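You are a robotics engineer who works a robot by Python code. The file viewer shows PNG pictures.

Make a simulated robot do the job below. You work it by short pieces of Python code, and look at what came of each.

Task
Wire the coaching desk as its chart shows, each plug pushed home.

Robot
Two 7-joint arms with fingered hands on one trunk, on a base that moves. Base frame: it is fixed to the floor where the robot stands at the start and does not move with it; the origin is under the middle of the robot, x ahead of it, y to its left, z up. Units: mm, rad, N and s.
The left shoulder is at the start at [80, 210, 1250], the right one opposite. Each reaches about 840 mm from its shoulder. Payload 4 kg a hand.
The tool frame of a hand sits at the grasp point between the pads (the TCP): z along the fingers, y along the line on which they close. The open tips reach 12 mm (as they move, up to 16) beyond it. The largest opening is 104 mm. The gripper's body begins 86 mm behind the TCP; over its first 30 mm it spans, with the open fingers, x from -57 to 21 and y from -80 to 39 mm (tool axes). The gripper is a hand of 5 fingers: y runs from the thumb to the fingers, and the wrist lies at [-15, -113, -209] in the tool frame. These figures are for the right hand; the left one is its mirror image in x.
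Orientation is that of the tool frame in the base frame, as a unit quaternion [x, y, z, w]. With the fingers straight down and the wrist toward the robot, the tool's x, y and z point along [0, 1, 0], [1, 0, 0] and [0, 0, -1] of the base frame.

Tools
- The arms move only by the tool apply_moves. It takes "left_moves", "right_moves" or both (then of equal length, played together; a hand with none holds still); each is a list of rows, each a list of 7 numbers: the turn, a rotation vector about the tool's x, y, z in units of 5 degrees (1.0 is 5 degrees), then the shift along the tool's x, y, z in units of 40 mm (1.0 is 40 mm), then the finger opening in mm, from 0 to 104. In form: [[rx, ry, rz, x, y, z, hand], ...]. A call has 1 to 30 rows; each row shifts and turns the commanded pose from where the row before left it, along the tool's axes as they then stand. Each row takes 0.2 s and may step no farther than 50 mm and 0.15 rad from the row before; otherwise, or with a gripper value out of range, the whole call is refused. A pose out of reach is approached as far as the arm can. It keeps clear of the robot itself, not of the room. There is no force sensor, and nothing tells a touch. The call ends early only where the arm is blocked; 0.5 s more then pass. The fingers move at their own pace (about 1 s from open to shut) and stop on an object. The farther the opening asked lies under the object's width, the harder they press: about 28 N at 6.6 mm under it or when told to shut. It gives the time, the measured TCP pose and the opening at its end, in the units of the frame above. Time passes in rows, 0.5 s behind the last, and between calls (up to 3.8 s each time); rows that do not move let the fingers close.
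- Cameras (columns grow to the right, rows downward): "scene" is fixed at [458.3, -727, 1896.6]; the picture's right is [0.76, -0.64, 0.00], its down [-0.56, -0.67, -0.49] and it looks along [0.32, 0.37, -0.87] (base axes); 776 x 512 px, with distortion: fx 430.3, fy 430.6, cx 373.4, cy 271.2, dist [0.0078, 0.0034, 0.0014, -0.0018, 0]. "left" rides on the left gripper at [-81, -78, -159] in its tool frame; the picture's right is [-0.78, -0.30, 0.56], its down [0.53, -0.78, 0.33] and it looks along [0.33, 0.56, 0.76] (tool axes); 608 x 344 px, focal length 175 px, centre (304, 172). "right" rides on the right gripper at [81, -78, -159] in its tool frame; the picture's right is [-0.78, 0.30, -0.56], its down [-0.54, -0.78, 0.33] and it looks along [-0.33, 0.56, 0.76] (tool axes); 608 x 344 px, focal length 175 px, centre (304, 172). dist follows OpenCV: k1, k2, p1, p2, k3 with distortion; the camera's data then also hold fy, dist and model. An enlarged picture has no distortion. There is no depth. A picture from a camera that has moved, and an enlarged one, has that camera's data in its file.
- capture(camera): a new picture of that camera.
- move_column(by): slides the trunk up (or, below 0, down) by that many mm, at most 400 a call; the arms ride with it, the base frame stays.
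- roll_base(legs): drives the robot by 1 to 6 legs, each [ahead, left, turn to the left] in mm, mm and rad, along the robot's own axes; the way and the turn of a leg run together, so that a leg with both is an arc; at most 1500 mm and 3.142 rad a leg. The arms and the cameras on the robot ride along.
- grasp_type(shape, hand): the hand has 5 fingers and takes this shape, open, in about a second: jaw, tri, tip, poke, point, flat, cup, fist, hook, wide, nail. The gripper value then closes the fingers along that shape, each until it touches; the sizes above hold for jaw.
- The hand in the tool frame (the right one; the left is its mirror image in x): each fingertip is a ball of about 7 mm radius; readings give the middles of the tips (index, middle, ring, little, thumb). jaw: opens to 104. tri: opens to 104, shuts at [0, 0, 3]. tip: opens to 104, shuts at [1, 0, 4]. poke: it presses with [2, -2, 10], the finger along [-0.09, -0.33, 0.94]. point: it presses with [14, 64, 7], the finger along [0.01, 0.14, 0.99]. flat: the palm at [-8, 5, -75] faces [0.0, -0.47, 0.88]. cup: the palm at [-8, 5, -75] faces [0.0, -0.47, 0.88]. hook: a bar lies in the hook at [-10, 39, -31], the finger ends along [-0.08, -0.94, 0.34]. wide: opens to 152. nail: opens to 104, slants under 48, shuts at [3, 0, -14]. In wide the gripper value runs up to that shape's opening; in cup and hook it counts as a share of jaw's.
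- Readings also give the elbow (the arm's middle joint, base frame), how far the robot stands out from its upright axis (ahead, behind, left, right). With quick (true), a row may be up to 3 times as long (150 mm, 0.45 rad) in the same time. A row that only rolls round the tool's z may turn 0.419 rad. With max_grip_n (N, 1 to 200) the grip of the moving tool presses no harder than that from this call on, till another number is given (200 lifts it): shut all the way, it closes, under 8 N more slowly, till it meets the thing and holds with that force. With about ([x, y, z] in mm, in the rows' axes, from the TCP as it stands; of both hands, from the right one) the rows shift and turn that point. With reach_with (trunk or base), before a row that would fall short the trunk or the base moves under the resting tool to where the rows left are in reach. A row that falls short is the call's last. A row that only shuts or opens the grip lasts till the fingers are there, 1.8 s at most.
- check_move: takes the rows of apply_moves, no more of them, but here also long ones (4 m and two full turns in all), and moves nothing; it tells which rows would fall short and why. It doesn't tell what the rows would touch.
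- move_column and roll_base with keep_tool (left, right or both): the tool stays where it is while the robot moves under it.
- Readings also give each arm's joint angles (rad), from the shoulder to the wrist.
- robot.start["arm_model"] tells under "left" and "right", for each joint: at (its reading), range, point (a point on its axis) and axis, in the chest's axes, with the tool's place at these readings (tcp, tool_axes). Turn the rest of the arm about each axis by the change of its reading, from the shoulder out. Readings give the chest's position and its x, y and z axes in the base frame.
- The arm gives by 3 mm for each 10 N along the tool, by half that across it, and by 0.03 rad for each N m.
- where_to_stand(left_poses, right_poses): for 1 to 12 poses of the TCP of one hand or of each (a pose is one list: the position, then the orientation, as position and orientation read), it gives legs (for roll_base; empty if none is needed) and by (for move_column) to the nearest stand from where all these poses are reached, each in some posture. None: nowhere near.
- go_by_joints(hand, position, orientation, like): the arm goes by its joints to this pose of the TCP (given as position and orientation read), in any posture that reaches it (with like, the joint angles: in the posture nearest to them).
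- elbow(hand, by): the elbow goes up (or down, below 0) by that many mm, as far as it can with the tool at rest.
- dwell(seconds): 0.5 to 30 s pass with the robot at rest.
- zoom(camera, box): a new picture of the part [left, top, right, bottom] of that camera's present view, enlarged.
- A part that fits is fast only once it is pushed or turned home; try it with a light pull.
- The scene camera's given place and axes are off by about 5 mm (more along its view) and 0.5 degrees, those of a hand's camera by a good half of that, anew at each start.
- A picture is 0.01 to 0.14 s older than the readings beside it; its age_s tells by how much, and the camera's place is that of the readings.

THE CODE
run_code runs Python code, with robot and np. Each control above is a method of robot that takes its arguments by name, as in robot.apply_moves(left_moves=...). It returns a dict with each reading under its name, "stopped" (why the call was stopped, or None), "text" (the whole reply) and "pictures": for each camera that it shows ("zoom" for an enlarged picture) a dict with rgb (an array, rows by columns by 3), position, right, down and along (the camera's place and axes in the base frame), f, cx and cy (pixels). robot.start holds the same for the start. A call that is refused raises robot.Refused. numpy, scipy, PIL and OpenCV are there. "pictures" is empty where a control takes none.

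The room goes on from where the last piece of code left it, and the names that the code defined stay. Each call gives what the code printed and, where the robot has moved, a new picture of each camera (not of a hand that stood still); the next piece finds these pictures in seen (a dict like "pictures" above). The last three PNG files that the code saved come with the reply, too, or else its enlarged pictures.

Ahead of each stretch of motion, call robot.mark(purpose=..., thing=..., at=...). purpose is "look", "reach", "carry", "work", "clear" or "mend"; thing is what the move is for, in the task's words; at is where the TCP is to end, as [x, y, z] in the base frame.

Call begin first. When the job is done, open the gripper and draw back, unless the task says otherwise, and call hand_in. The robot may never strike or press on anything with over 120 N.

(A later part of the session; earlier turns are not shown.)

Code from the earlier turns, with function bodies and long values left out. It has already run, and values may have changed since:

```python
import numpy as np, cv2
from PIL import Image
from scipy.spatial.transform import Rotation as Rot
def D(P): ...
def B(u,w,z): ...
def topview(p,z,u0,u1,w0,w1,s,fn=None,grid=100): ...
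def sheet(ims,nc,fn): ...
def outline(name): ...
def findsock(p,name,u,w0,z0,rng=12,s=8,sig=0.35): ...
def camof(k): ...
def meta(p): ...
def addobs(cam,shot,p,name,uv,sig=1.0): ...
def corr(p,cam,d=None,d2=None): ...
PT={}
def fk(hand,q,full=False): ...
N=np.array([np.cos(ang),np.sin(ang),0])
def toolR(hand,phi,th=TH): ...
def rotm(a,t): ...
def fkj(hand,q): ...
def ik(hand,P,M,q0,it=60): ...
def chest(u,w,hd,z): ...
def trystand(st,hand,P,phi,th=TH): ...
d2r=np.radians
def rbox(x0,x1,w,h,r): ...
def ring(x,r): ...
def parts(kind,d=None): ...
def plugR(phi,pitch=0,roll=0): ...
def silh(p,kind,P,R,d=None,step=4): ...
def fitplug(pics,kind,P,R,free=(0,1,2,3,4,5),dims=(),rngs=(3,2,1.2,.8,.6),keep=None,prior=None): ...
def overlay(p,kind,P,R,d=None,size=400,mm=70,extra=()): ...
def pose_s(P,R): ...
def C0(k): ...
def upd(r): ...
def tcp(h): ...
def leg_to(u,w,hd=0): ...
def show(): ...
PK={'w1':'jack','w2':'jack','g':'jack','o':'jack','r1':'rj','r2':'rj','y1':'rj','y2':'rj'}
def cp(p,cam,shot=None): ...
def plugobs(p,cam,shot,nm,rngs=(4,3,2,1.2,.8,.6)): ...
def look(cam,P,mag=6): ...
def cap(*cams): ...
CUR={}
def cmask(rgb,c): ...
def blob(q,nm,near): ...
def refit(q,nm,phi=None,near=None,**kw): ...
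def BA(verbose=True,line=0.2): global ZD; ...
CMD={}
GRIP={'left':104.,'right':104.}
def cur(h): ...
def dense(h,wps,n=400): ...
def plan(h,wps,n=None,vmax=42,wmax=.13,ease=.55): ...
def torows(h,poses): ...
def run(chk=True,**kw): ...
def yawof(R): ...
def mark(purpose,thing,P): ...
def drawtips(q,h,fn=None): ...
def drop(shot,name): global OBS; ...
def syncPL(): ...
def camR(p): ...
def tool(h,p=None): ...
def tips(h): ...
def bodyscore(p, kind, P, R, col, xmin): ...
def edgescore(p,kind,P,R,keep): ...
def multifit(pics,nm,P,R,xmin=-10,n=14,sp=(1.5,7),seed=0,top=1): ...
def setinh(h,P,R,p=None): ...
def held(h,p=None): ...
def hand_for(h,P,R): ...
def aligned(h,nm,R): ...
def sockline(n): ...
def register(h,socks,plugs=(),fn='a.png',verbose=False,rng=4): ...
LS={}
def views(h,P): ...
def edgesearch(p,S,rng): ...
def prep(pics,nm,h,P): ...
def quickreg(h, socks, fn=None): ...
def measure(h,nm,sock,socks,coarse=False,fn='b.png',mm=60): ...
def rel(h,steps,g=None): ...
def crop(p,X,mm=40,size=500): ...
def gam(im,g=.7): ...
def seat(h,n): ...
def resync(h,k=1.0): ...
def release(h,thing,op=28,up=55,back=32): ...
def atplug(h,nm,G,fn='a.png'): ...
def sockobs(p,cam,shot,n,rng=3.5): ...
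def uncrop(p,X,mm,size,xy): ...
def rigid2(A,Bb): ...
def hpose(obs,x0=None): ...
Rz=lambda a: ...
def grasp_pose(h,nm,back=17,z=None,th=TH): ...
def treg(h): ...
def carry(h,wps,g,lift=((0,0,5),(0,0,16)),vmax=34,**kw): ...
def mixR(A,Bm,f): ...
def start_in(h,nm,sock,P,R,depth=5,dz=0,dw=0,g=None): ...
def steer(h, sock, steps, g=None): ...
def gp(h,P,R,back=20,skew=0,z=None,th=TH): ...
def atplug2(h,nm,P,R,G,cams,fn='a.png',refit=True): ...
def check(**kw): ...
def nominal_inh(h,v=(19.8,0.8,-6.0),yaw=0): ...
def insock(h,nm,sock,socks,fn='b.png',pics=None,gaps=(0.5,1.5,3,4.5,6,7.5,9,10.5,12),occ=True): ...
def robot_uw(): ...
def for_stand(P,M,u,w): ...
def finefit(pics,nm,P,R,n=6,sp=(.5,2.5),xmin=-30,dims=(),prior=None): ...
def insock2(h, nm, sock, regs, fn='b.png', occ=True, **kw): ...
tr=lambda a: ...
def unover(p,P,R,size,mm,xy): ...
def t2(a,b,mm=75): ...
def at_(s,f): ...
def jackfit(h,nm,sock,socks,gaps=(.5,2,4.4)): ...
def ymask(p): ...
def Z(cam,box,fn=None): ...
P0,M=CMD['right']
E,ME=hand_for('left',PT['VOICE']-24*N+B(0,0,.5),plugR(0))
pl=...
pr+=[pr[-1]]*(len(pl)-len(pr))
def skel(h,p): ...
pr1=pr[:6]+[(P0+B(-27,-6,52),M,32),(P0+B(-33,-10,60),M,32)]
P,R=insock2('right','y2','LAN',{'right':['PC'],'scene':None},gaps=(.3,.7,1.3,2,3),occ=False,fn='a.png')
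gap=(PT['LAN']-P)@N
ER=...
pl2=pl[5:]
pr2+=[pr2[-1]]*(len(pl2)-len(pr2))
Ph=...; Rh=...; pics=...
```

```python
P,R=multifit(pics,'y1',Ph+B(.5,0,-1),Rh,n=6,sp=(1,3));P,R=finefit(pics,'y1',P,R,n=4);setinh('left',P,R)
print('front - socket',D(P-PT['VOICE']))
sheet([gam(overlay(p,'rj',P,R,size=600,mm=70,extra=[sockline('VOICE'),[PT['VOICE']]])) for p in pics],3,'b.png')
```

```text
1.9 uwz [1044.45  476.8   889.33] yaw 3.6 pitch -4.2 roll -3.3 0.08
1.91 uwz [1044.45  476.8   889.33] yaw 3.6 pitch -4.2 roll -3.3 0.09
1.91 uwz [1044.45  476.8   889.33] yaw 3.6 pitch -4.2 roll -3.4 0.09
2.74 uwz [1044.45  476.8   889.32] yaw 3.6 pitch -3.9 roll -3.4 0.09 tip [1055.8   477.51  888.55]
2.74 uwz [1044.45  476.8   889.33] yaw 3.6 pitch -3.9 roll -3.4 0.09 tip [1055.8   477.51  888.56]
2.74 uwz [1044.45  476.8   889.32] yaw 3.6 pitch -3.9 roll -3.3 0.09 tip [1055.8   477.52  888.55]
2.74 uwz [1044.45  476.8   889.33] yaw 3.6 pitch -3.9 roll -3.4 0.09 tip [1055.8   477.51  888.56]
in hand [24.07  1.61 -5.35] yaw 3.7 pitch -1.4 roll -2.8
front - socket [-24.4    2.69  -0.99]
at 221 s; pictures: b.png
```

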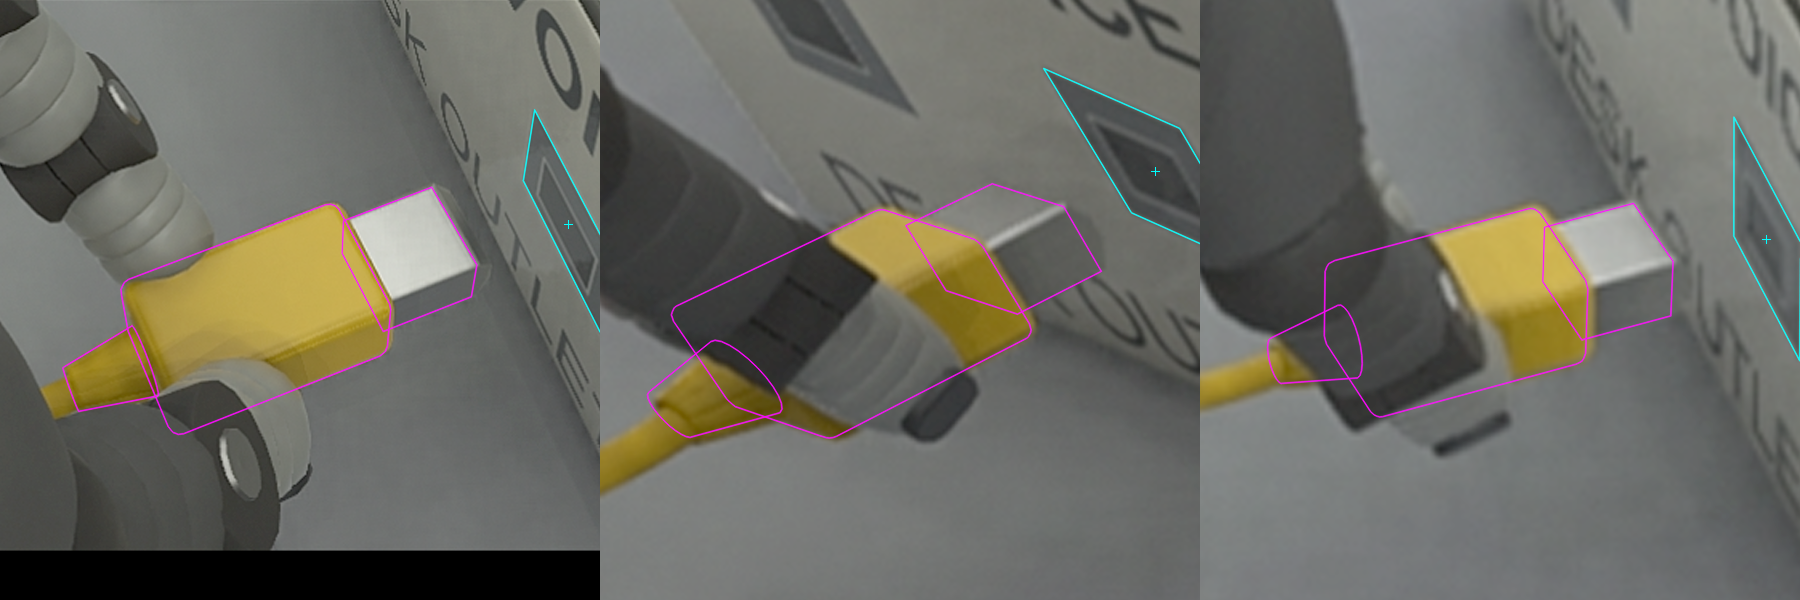

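```python
def near(h,nm,sock,P,R,steps,dz=0):
    P0,M0=CMD[h];Rt=aligned(h,nm,R);dR=Rt@R.T;S=PT[sock]+B(0,0,dz);nl=13.6 if PK[nm]=='rj' else 14;out=[]
    for s,f in steps:
        d=Rot.from_rotvec(Rot.from_matrix(dR).as_rotvec()*f).as_matrix()
        F=S+(s-nl)*N+(1-f)*((P-S)-((P-S)@N)*N);out.append((F+d@(P0-P),d@M0,GRIP[h]))
    return out
ps=near('left','y1','VOICE',P,R,[(-8,.45),(-5,.85),(-2.5,1)]);print([D(p[0]) for p in ps])
def fit3(h,nm,regs,coarse=False):
    cap(*regs)
    for c,s in regs.items():
        if s: quickreg(c,s)
    Ph,Rh=held(h)
    pics=prep([cp(look(c,Ph),c,LS.get(c) if regs[c] else None) for c in regs],nm,h,Ph)
    if coarse: Ph,Rh=multifit(pics,nm,Ph,Rh,n=6,sp=(1,3))
    P,R=finefit(pics,nm,Ph,Rh,n=4);setinh(h,P,R);return P,R,pics
REG={'left':['DATA'],'right':['PC','DATA'],'scene':None}
if check(left=ps):
    run(left=ps)
    P,R,pics=fit3('left','y1',REG,True)
    print('front - socket',D(P-PT['VOICE']),'nose',D(P+13.6*R[:,0]-PT['VOICE']))
    sheet([gam(overlay(p,'rj',P,R,size=600,mm=70,extra=[sockline('VOICE'),[PT['VOICE']]])) for p in pics],3,'b.png')
```

```text
[array([1024.03,  473.21,  894.35]), array([1026.86,  472.64,  894.08]), array([1029.31,  472.43,  893.98])]
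check 3 rows: every row is in reach
left rows 3 err [ 0.21 -0.79  0.22] [-0.19 -0.11 -0.1 ] open 14.7
left63 [ 0.11  0.09 -0.  ] [ 0.79 -1.17 -0.12] res 0.5
right64 [ 0.   -0.06 -0.04] [-0.52 -0.1  -0.09] res 0.9
0.76 uwz [1053.22  469.85  889.89] yaw -5.4 pitch 0.2 roll 0.7 0.11
0.76 uwz [1053.22  469.85  889.89] yaw -5.5 pitch 0.2 roll 0.6 0.11
0.76 uwz [1053.22  469.86  889.89] yaw -5.5 pitch 0.2 roll 0.7 0.11
1.73 uwz [1053.23  469.84  889.88] yaw -5.2 pitch 0.0 roll 0.9 0.12 tip [1064.58  468.81  889.89]
1.74 uwz [1053.23  469.85  889.88] yaw -5.2 pitch 0.0 roll 1.0 0.12 tip [1064.58  468.81  889.88]
1.74 uwz [1053.22  469.85  889.88] yaw -5.2 pitch 0.0 roll 1.0 0.12 tip [1064.58  468.81  889.89]
1.74 uwz [1053.23  469.85  889.88] yaw -5.2 pitch 0.0 roll 1.0 0.12 tip [1064.58  468.81  889.88]
in hand [25.16  0.58 -6.05] yaw -1.7 pitch -0.9 roll -1.9
front - socket [-15.62  -4.26  -0.43] nose [-2.08 -5.5  -0.42]
at 222 s; pictures: scene, left, b.png
```

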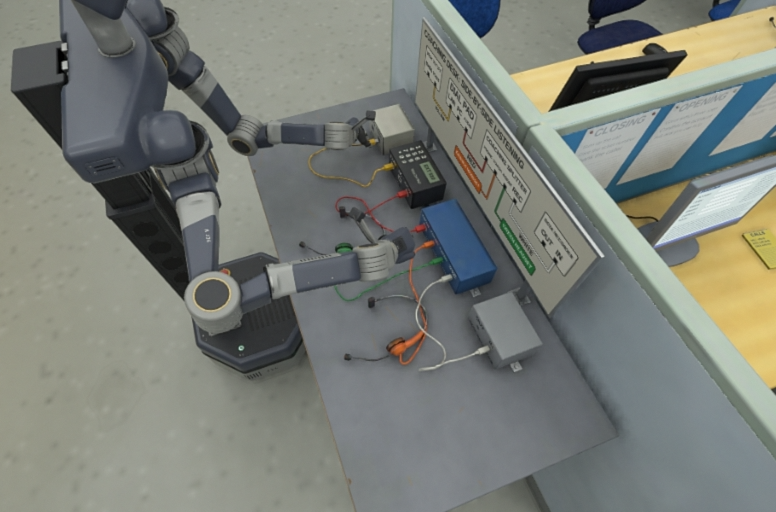

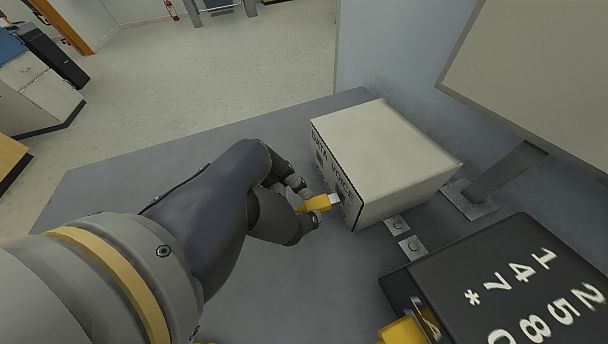

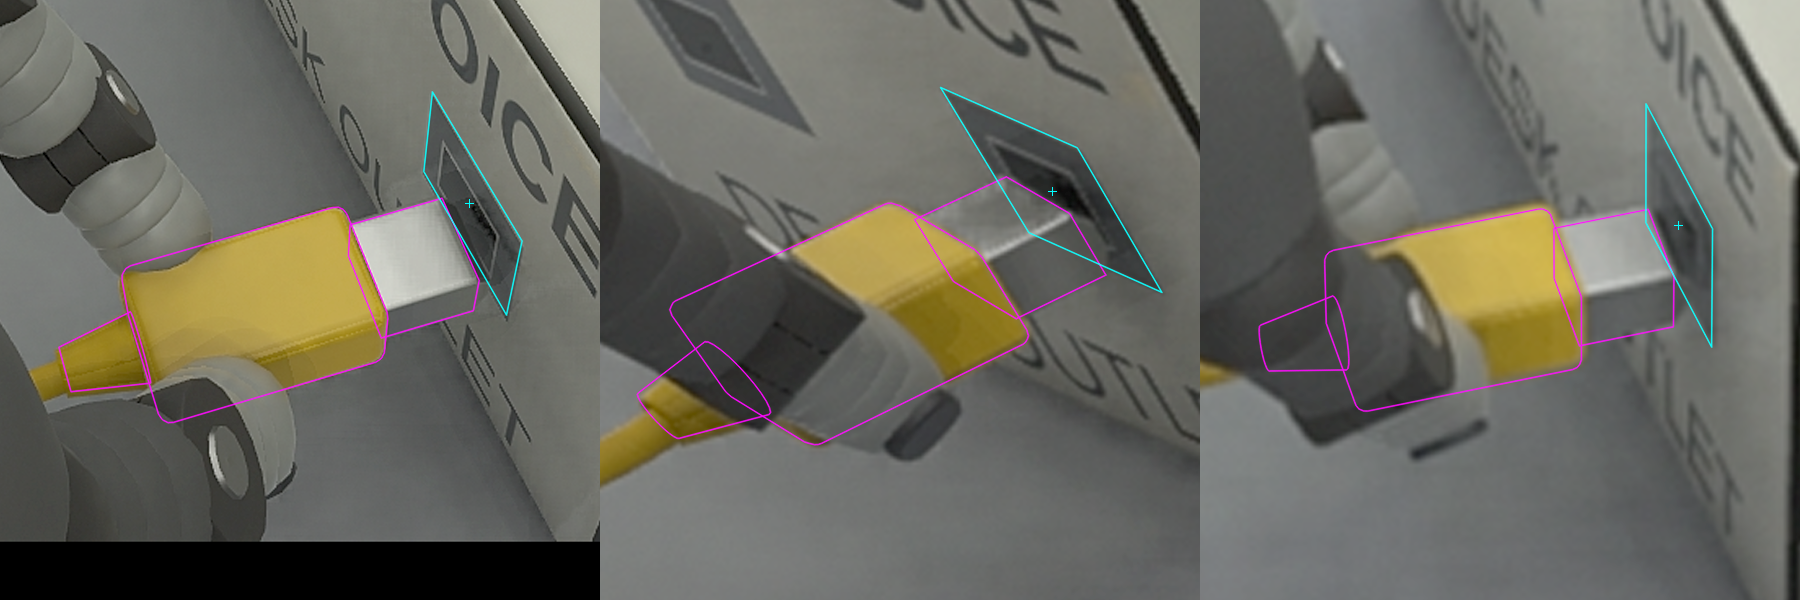

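```python
Rm=Rz(.6)@R; Pm=P+B(0,.25,0)   # expect it to settle a little straighter
ps=near('left','y1','VOICE',Pm,Rm,[(-2.2,.4),(-2.2,.8),(-2.0,1)]);print([D(p[0]) for p in ps])
if check(left=ps):
    run(left=ps)
    P,R,pics=fit3('left','y1',REG,True)
    print('front - socket',D(P-PT['VOICE']),'nose',D(P+13.6*R[:,0]-PT['VOICE']),'tips',[D(x) for x in tips('left')])
    sheet([gam(overlay(p,'rj',P,R,size=600,mm=70,extra=[sockline('VOICE'),[PT['VOICE']]])) for p in pics],3,'b.png')
```

```text
[array([1029.07,  473.29,  894.16]), array([1029.03,  474.15,  894.34]), array([1029.23,  474.58,  894.43])]
check 3 rows: every row is in reach
left rows 3 err [ 0.19 -2.35  1.97] [-0.37 -0.12 -0.39] open 14.7
left65 [ 0.03 -0.01 -0.  ] [-0.06 -0.24 -0.01] res 0.2
right66 [ 0.01 -0.07 -0.03] [-0.47 -0.1  -0.1 ] res 0.8
0.72 uwz [1053.72  473.47  891.19] yaw -0.3 pitch -1.0 roll 0.0 0.09
0.73 uwz [1053.72  473.47  891.19] yaw -0.3 pitch -1.0 roll -0.0 0.09
0.73 uwz [1053.72  473.47  891.19] yaw -0.3 pitch -1.0 roll 0.0 0.09
1.79 uwz [1053.71  473.46  891.19] yaw -0.2 pitch -1.0 roll 0.1 0.09 tip [1065.11  473.42  890.99]
1.79 uwz [1053.72  473.46  891.19] yaw -0.2 pitch -1.0 roll 0.1 0.09 tip [1065.12  473.41  890.99]
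1.8 uwz [1053.71  473.46  891.19] yaw -0.2 pitch -1.0 roll 0.0 0.09 tip [1065.11  473.41  891.  ]
1.8 uwz [1053.7   473.46  891.19] yaw -0.2 pitch -1.0 roll 0.1 0.09 tip [1065.1   473.41  891.  ]
in hand [23.36 -0.16 -6.33] yaw -1.3 pitch -2.1 roll -1.5
front - socket [-15.14  -0.65   0.88] nose [-1.54 -0.7   0.64] tips [array([1032.05,  485.32,  895.37]), array([1033.59,  460.06,  894.62])]
at 223 s; pictures: scene, left, b.png
```

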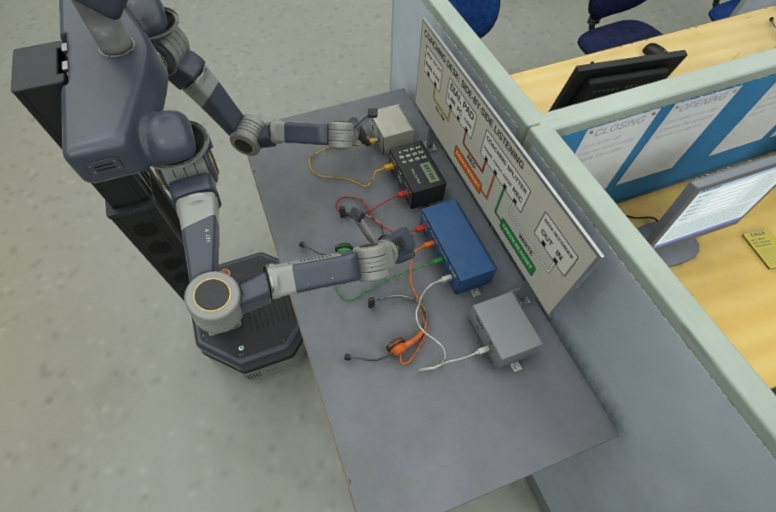

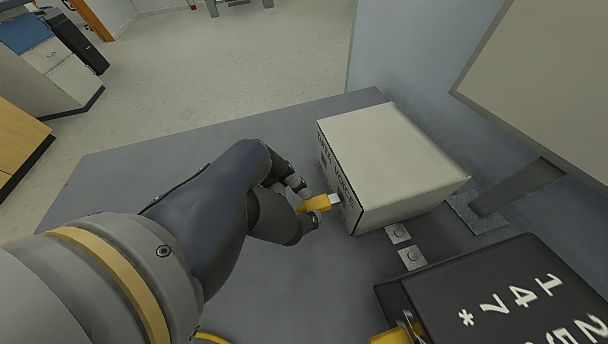

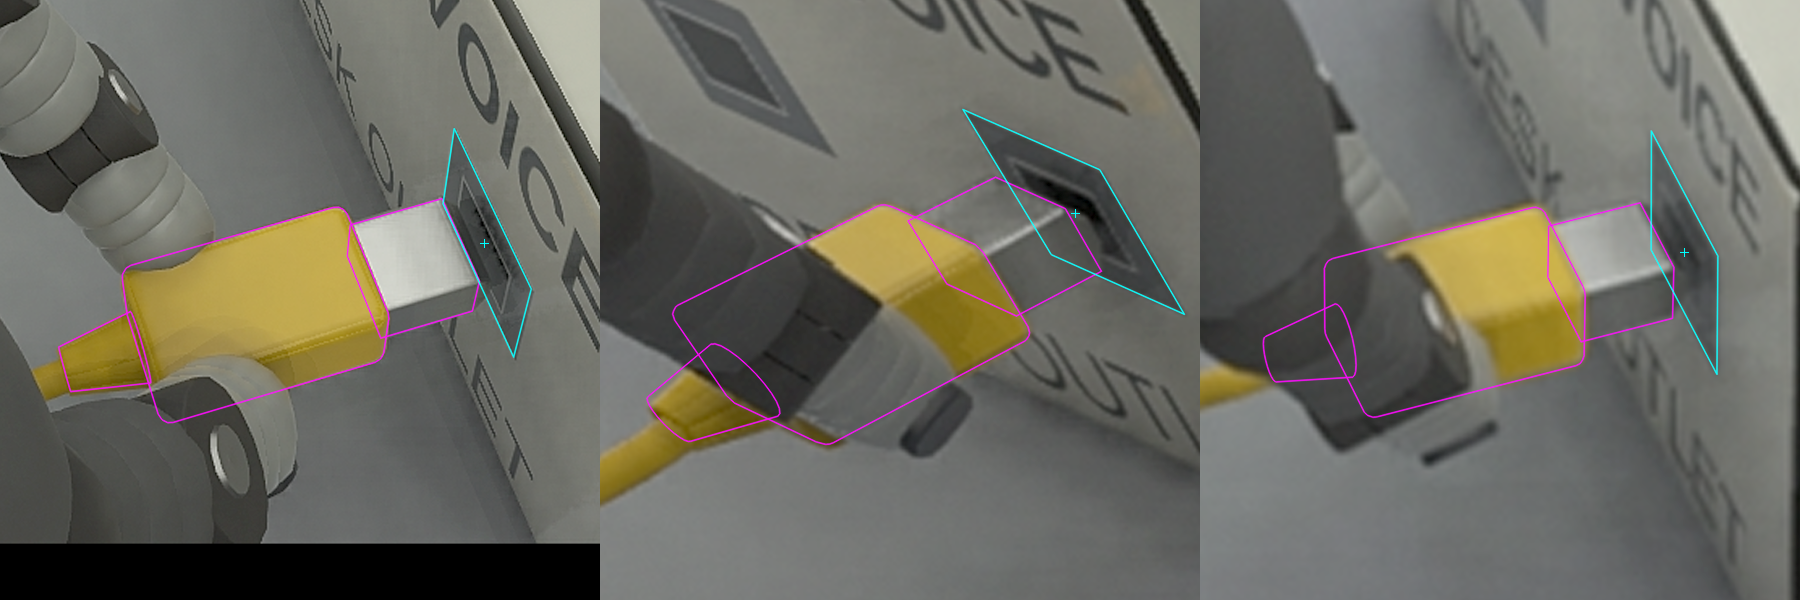

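```python
ps=steer('left','VOICE',[(.5,.45,-.6,0),(2.6,.45,-.65,0),(4.8,.4,-.65,0),(7,.3,-.65,.3)])
mark('work','push the yellow plug into VOICE',ps[-1][0]+12*N)
if check(left=ps):
    run(left=ps)
    P,R=insock2('left','y1','VOICE',REG,gaps=(6,7.5,9,10.5,12,13.5));print('tips',[D(x) for x in tips('left')])
```

```text
check 4 rows: every row is in reach
left rows 4 err [-2.45 -0.29  2.42] [-0.32  0.13 -0.18] open 16.5
left67 [ 0.12 -0.   -0.01] [-0.03 -1.38 -0.04] res 0.6
right68 [ 0.01 -0.08 -0.03] [-0.44 -0.06 -0.13] res 0.6
VOICE -1.53 uwz [1058.25  474.22  890.64] yaw -2.7 pitch 0.1 roll 0.4 0.03 front - socket [-10.6    0.11   0.32]
VOICE -1.5 uwz [1058.24  474.22  890.64] yaw -2.8 pitch 0.1 roll 0.4 0.03 front - socket [-10.6    0.11   0.33]
tips [array([1035.88,  484.58,  894.92]), array([1036.89,  460.23,  893.52])]
at 224 s; pictures: scene, left, b.png
```

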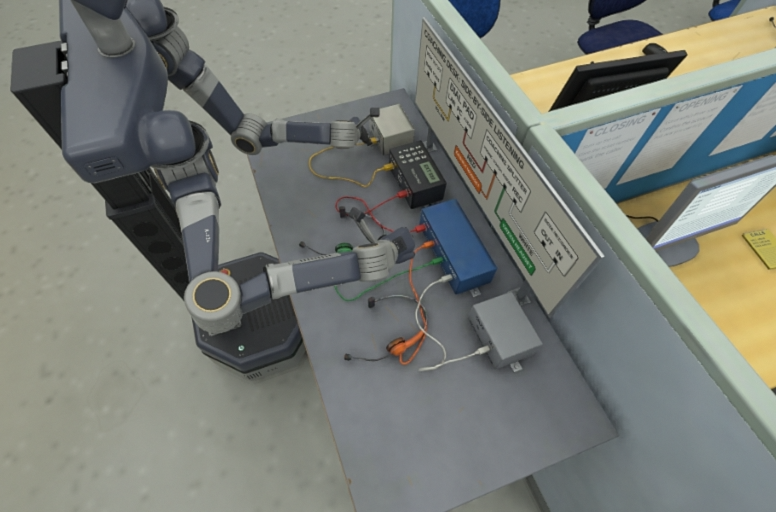

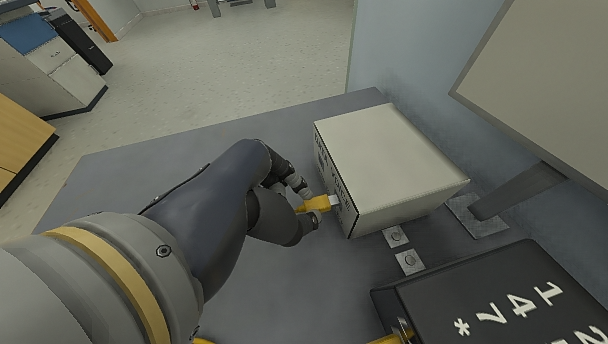

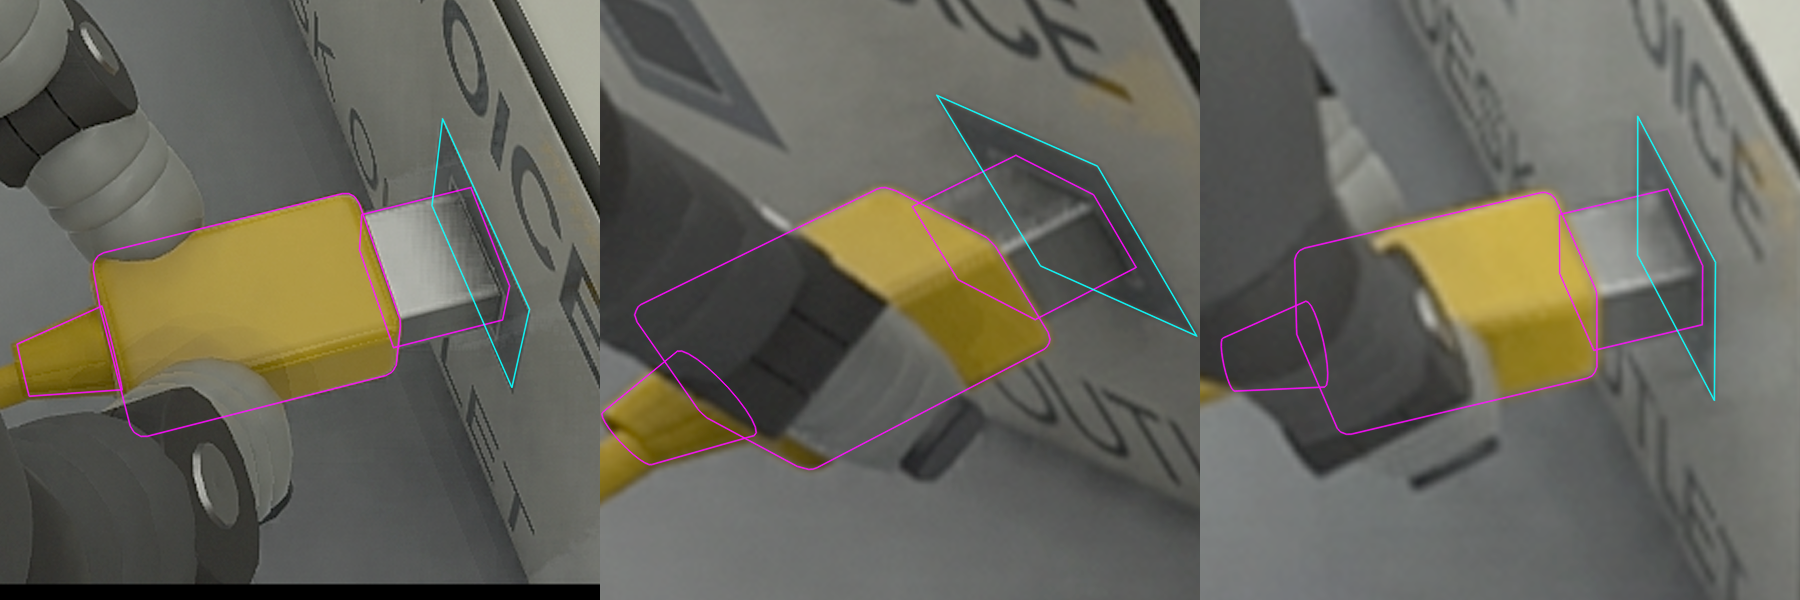

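```python
ps=steer('left','VOICE',[(2,-.9,0,2),(4.7,-1.6,.1,4),(7.4,-2.1,.1,5.4),(10,-2.5,.1,6.3),(12.5,-2.7,.1,6.8)])
if check(left=ps):
    run(left=ps)
    P,R=insock2('left','y1','VOICE',REG,gaps=(.5,2,3.2,4.5,6,7.5,9));print('tips',[D(x) for x in tips('left')])
```

```text
check 5 rows: every row is in reach
left rows 5 err [-4.54 -0.44  1.52] [-0.07  0.3   0.07] open 14.8
left69 [ 0.06  0.07 -0.  ] [ 0.63 -0.52 -0.08] res 0.4
right70 [ 0.   -0.05 -0.46] [-0.59 -0.33 -0.1 ] res 7.1
VOICE -1.01 uwz [1064.03  473.91  890.33] yaw 1.6 pitch 0.0 roll 1.5 0.04 front - socket [-4.82 -0.19  0.02]
VOICE -0.98 uwz [1064.04  473.91  890.36] yaw 1.7 pitch -0.0 roll 1.7 0.04 front - socket [-4.81 -0.2   0.05]
tips [array([1043.19,  484.45,  894.36]), array([1043.86,  460.35,  892.06])]
at 225 s; pictures: scene, left, b.png
```

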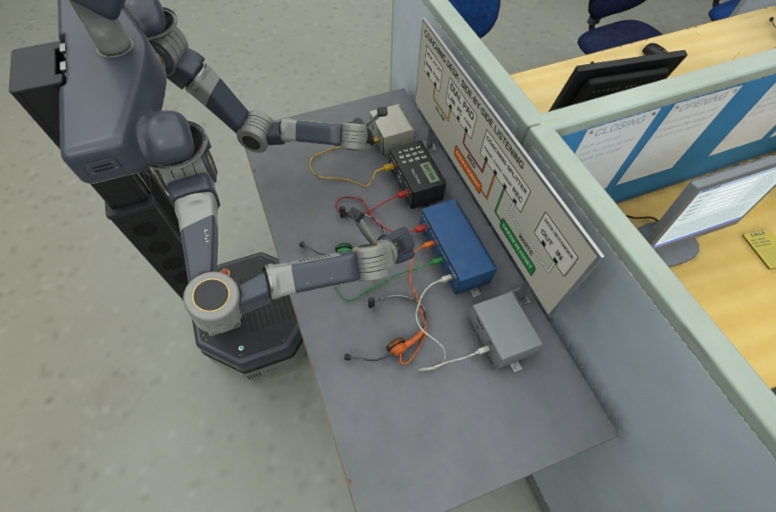

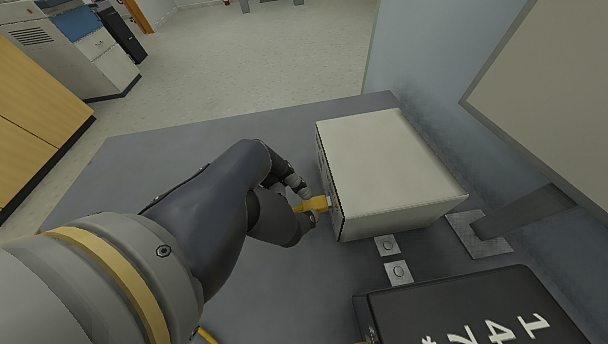

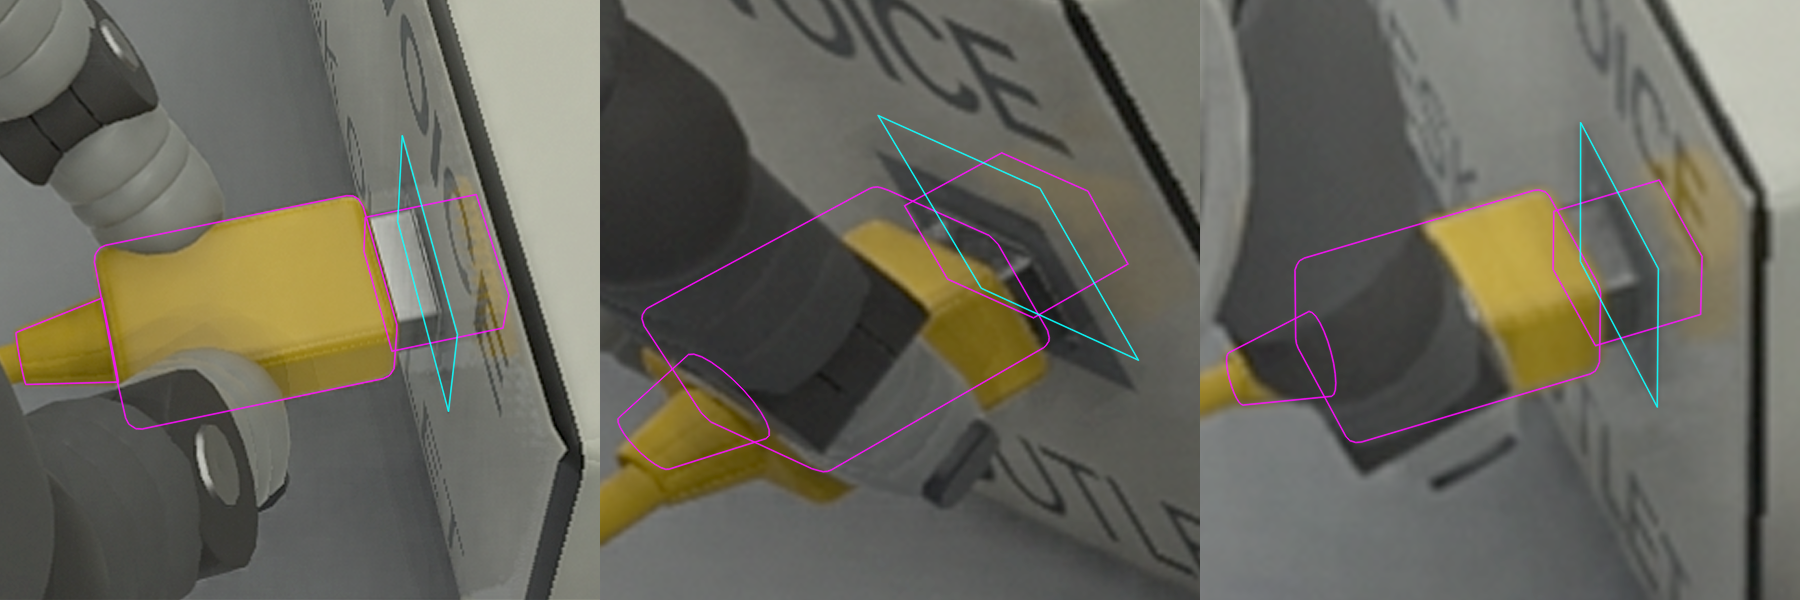

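```python
REG={'left':['DATA'],'scene':None}
ps=steer('left','VOICE',[(1.7,0,0,.3),(3.4,0,-.1,.6),(5,0,-.2,.8),(6.5,0,-.2,.9),(7.8,0,-.2,.9)])
if check(left=ps):
    run(left=ps)
    P,R=insock2('left','y1','VOICE',REG,gaps=(.3,.7,1.3,2,3.2,4.5));print('tips',[D(x) for x in tips('left')])
```

```text
check 5 rows: every row is in reach
left rows 5 err [-5.72  0.43  2.92] [-0.21  0.28  0.09] open 13.9
left71 [ 0.08  0.03 -0.  ] [ 0.22 -0.77 -0.04] res 0.4
VOICE -0.86 uwz [1068.4   474.15  890.36] yaw -0.2 pitch -0.2 roll 0.3 0.04 front - socket [-0.45  0.04  0.05]
VOICE -0.86 uwz [1068.4   474.14  890.37] yaw -0.2 pitch -0.3 roll 0.2 0.04 front - socket [-0.45  0.04  0.06]
tips [array([1051.13,  484.49,  895.01]), array([1049.47,  461.06,  893.24])]
at 227 s; pictures: scene, left, b.png
```

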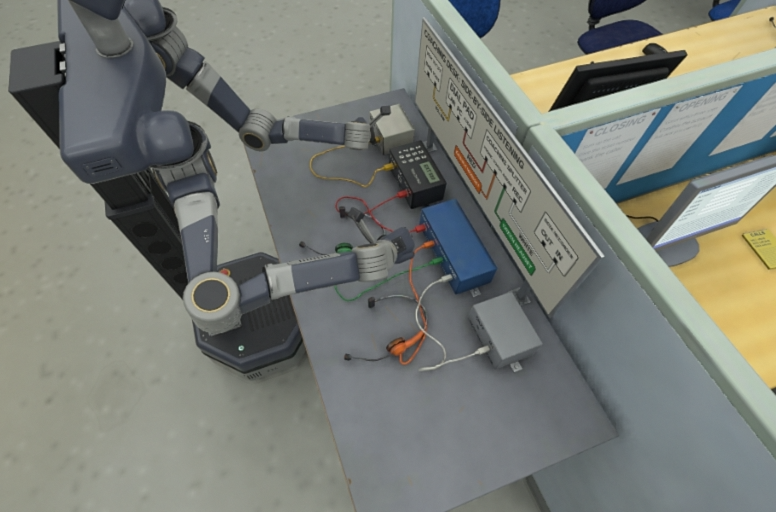

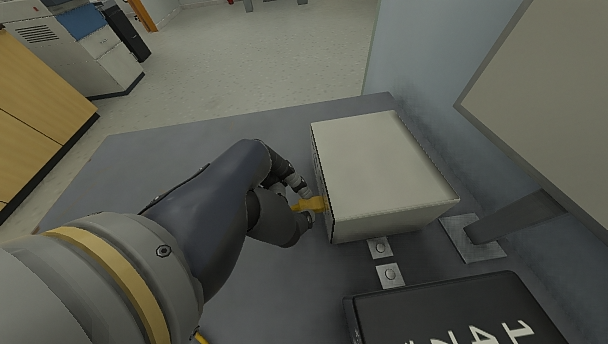

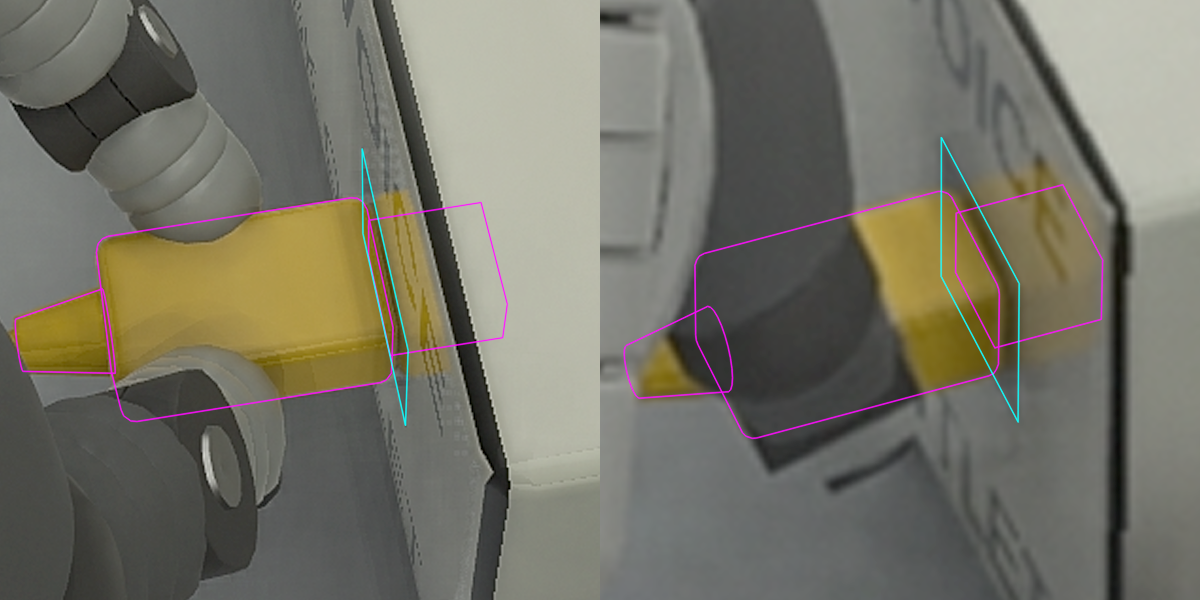

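```python
ps=steer('left','VOICE',[(-3,.6,0,-1.8),(-6,1.3,0,-4),(-8.7,1.8,0,-6),(-10.8,2,0,-6.8)])
mark('work','light pull on the yellow plug in VOICE',ps[-1][0])
if check(left=ps):
    run(left=ps)
    P,R=insock2('left','y1','VOICE',REG,gaps=(.3,.7,1.3,2,3.2));print('tips',[D(x) for x in tips('left')])
```

```text
check 4 rows: every row is in reach
left rows 4 err [ 1.91 -1.16  1.82] [-0.15 -0.05  0.15] open 13.8
left72 [ 0.1  -0.01 -0.  ] [-0.1  -1.02 -0.03] res 0.5
VOICE -0.92 uwz [1068.44  473.97  890.42] yaw -0.1 pitch -0.6 roll 2.7 0.03 front - socket [-0.41 -0.14  0.1 ]
VOICE -0.92 uwz [1068.43  473.97  890.42] yaw -0.0 pitch -0.5 roll 2.5 0.03 front - socket [-0.42 -0.13  0.11]
tips [array([1051.19,  483.31,  894.25]), array([1048.63,  459.92,  892.38])]
at 228 s; pictures: scene, left, b.png
```

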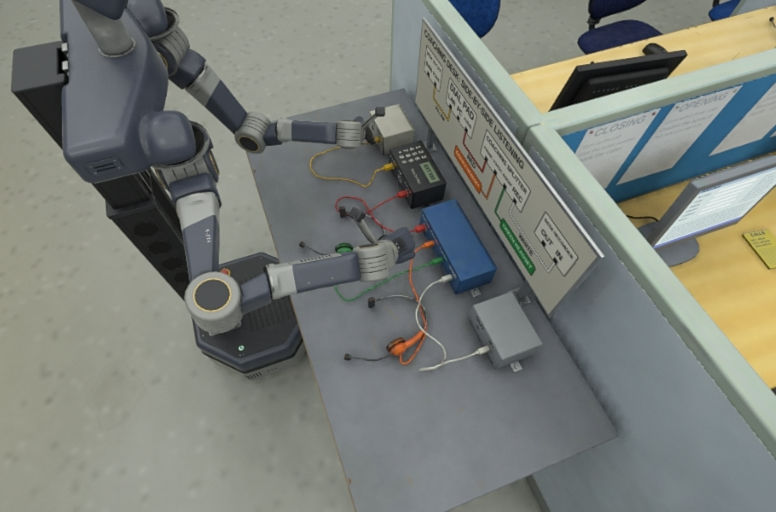

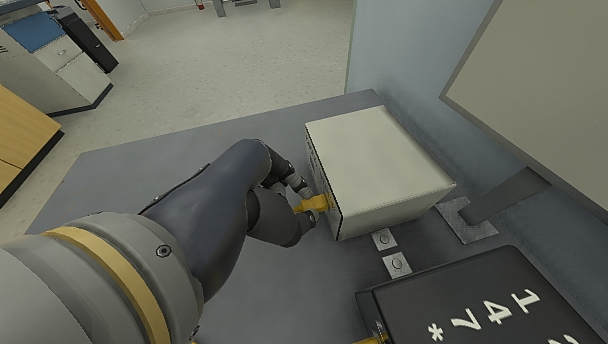

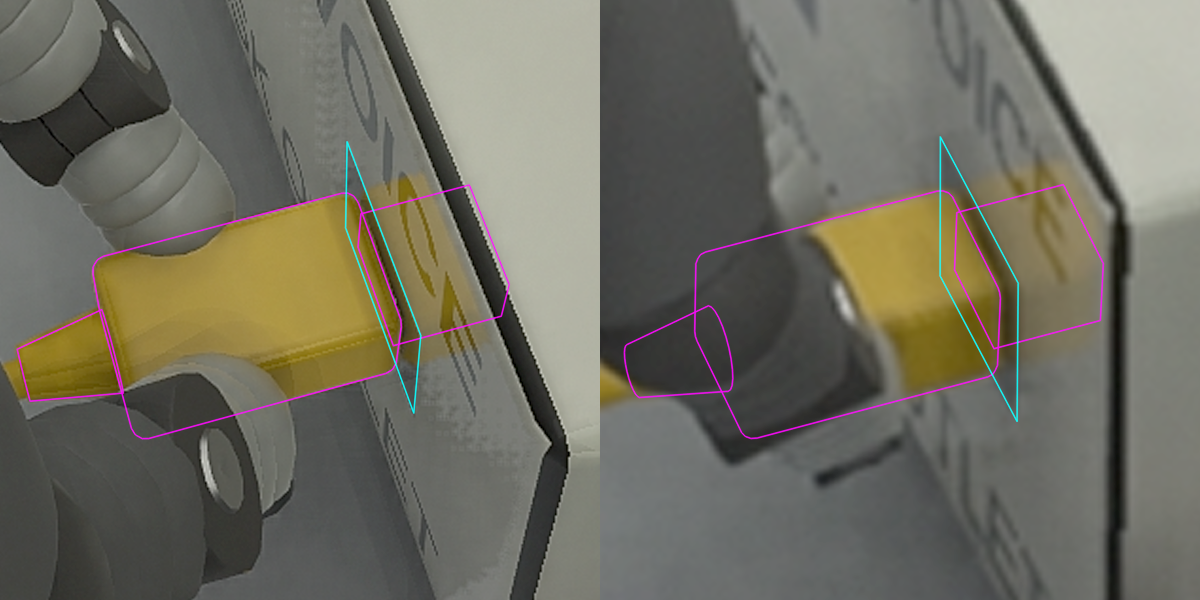

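```python
P0,M=CMD['left']
pl=[(P0+B(1,0,0),M,18),(P0+B(1,0,0),M,28),(P0+B(0,0,2),M,32),(P0+B(-4,0,13),M,32),(P0+B(-14,1,33),M,32)]
CM=CMD['left'];G0=GRIP['left'];CMD['left']=pl[-1][:2];GRIP['left']=32.
EL=B(890,600,1020)
pl+=plan('left',[(B(995,495,975),toolR('left',d2r(-12)),36),(EL,toolR('left',d2r(-70)),50)],n=13)
CMD['left']=CM;GRIP['left']=G0
mark('clear','yellow plug in VOICE',EL)
if check(left=pl):
    run(left=pl)
    cap('scene','left','right')
    ims=[]
    for sock,nm in [('VOICE','y1'),('LAN','y2'),('AUDIO','r1'),('PHONE','r2'),('COACH','o'),('AGENT','g'),('REC','w1'),('IN','w2')]:
        kind='rj' if nm[0] in 'yr' else 'jack'
        pics=prep([cp(look('scene',PT[sock]-8*N),'scene')],nm,None,PT[sock])
        P1,R1,d,e=fitplug(pics,kind,PT[sock]-1.0*N,plugR(0),rngs=(1.5,1.2,.8,.6),keep=lambda i,x:i==0,prior=(5,.3,.3,3,3,5));print(sock,pose_s(P1,R1),e,D(P1-PT[sock]))
        ims.append(gam(crop(pics[0],PT[sock]-8*N,mm=70,size=450)))
    sheet(ims,4,'b.png')
    topview(cp(CUR['scene'],'scene'),855,620,1260,-620,720,1.1,'t.png')
```

```text
check 18 rows: every row is in reach
left rows 18 err [0.55 2.01 1.6 ] [ 0.18 -0.27 -0.15] open 48.0
VOICE uwz [1068.64  474.16  890.36] yaw -0.9 pitch -0.1 roll -0.6 0.0 [-0.21  0.05  0.05]
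LAN uwz [1068.26  351.03  890.37] yaw 0.5 pitch -0.3 roll -2.9 0.01 [-0.38  0.04  0.03]
AUDIO uwz [1067.75  234.88  890.31] yaw 2.1 pitch -0.3 roll -0.2 0.0 [-0.66 -0.03 -0.03]
PHONE uwz [1067.5    99.86  890.25] yaw -0.1 pitch -0.4 roll 0.6 0.0 [-0.67 -0.1  -0.05]
COACH uwz [1067.55   41.74  890.27] yaw 1.6 pitch -0.6 roll 0.3 0.0 [-0.53 -0.05 -0.03]
AGENT uwz [1067.4   -16.1   890.34] yaw -0.2 pitch -1.0 roll 1.0 0.0 [-0.57  0.15  0.03]
REC uwz [1067.71  -74.35  890.3 ] yaw -0.2 pitch 0.3 roll -3.7 0.01 [-0.17 -0.01  0.  ]
IN uwz [1066.76 -286.63  890.3 ] yaw -0.2 pitch -0.3 roll 0.3 0.0 [-0.71 -0.06 -0.01]
at 232 s; pictures: scene, left, b.png, t.png
```

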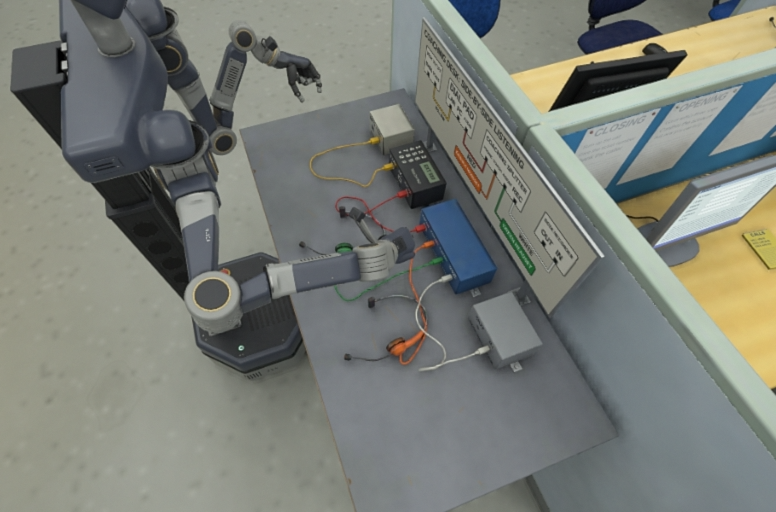

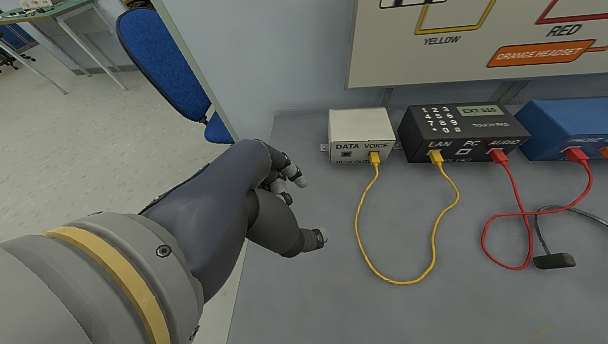

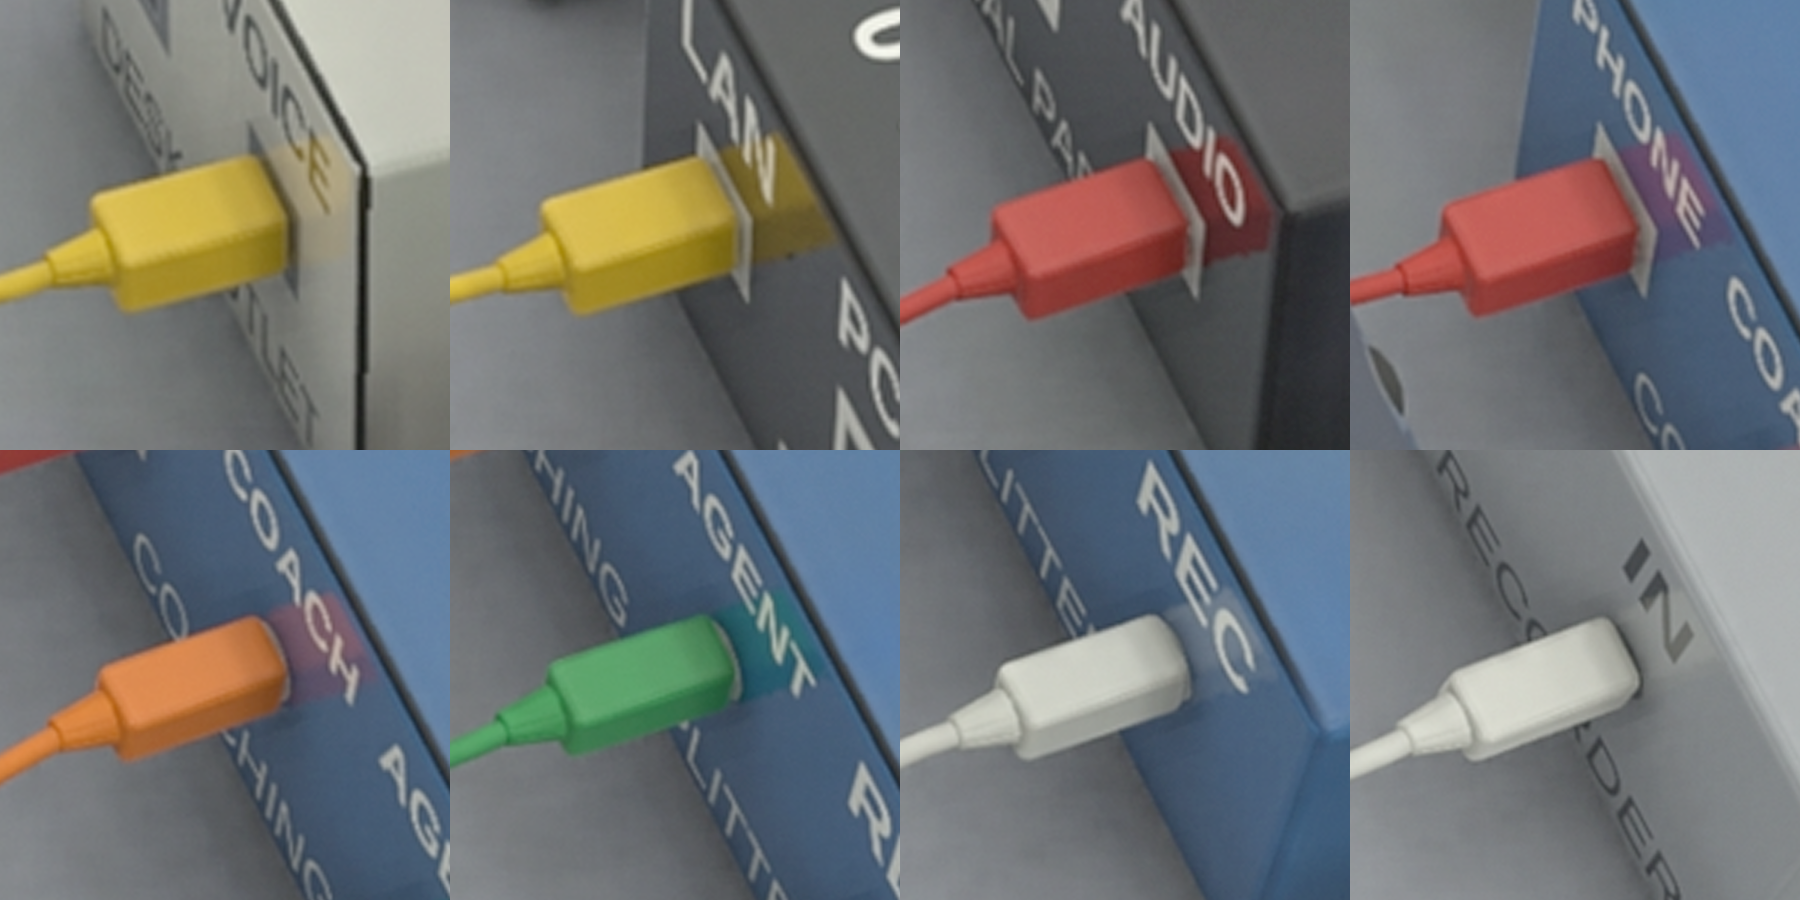

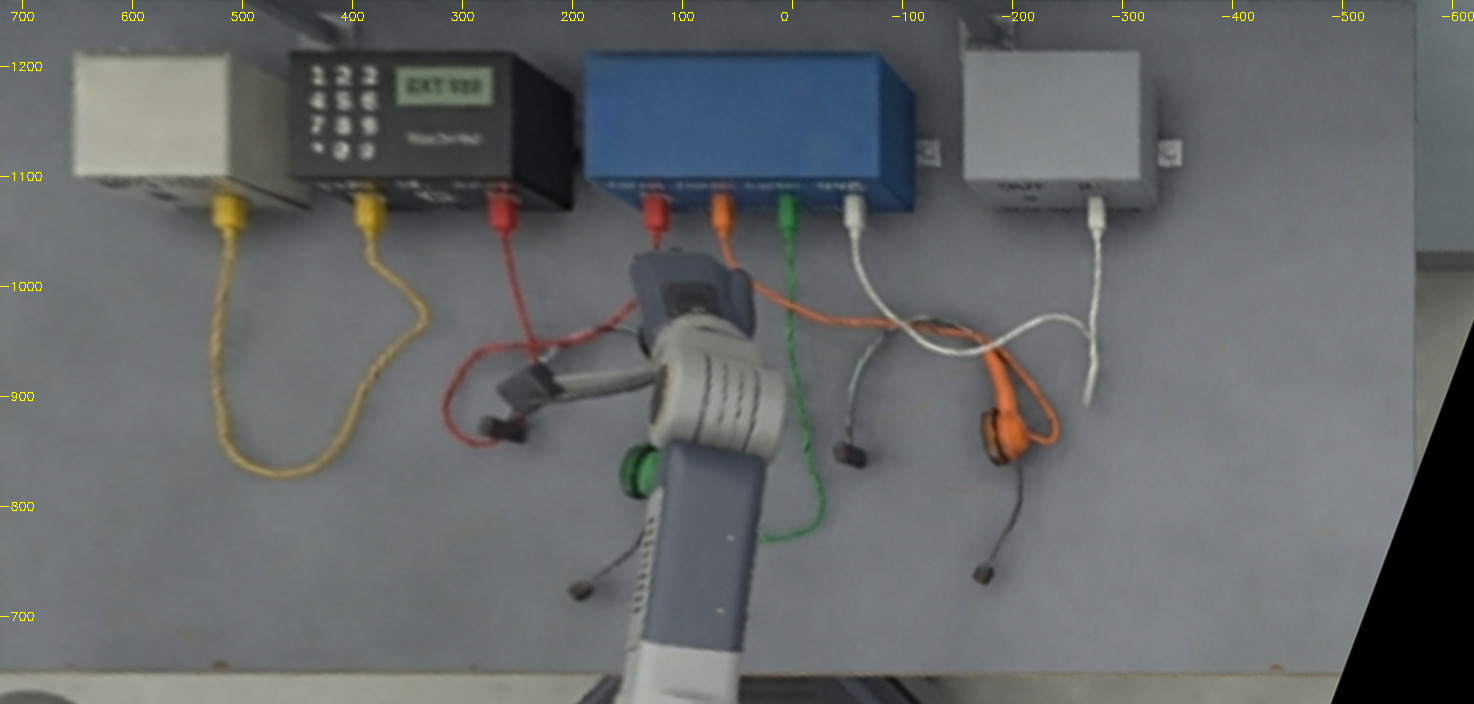

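```python
p0=cp(robot.start['pictures']['scene'],'scene');p1=cp(CUR['scene'],'scene')
a=topview(p0,872,680,1080,-320,320,1.45,None,50);b=topview(p1,872,680,1080,-320,320,1.45,None,50)
Image.fromarray(np.hstack([a,b])).save('t.png')
z=Z('scene',[405,5,615,325]);Image.fromarray(z['rgb']).rotate(48,expand=True,resample=Image.BICUBIC).save('c.png')
```

```text
at 232 s; pictures: t.png, c.png
```

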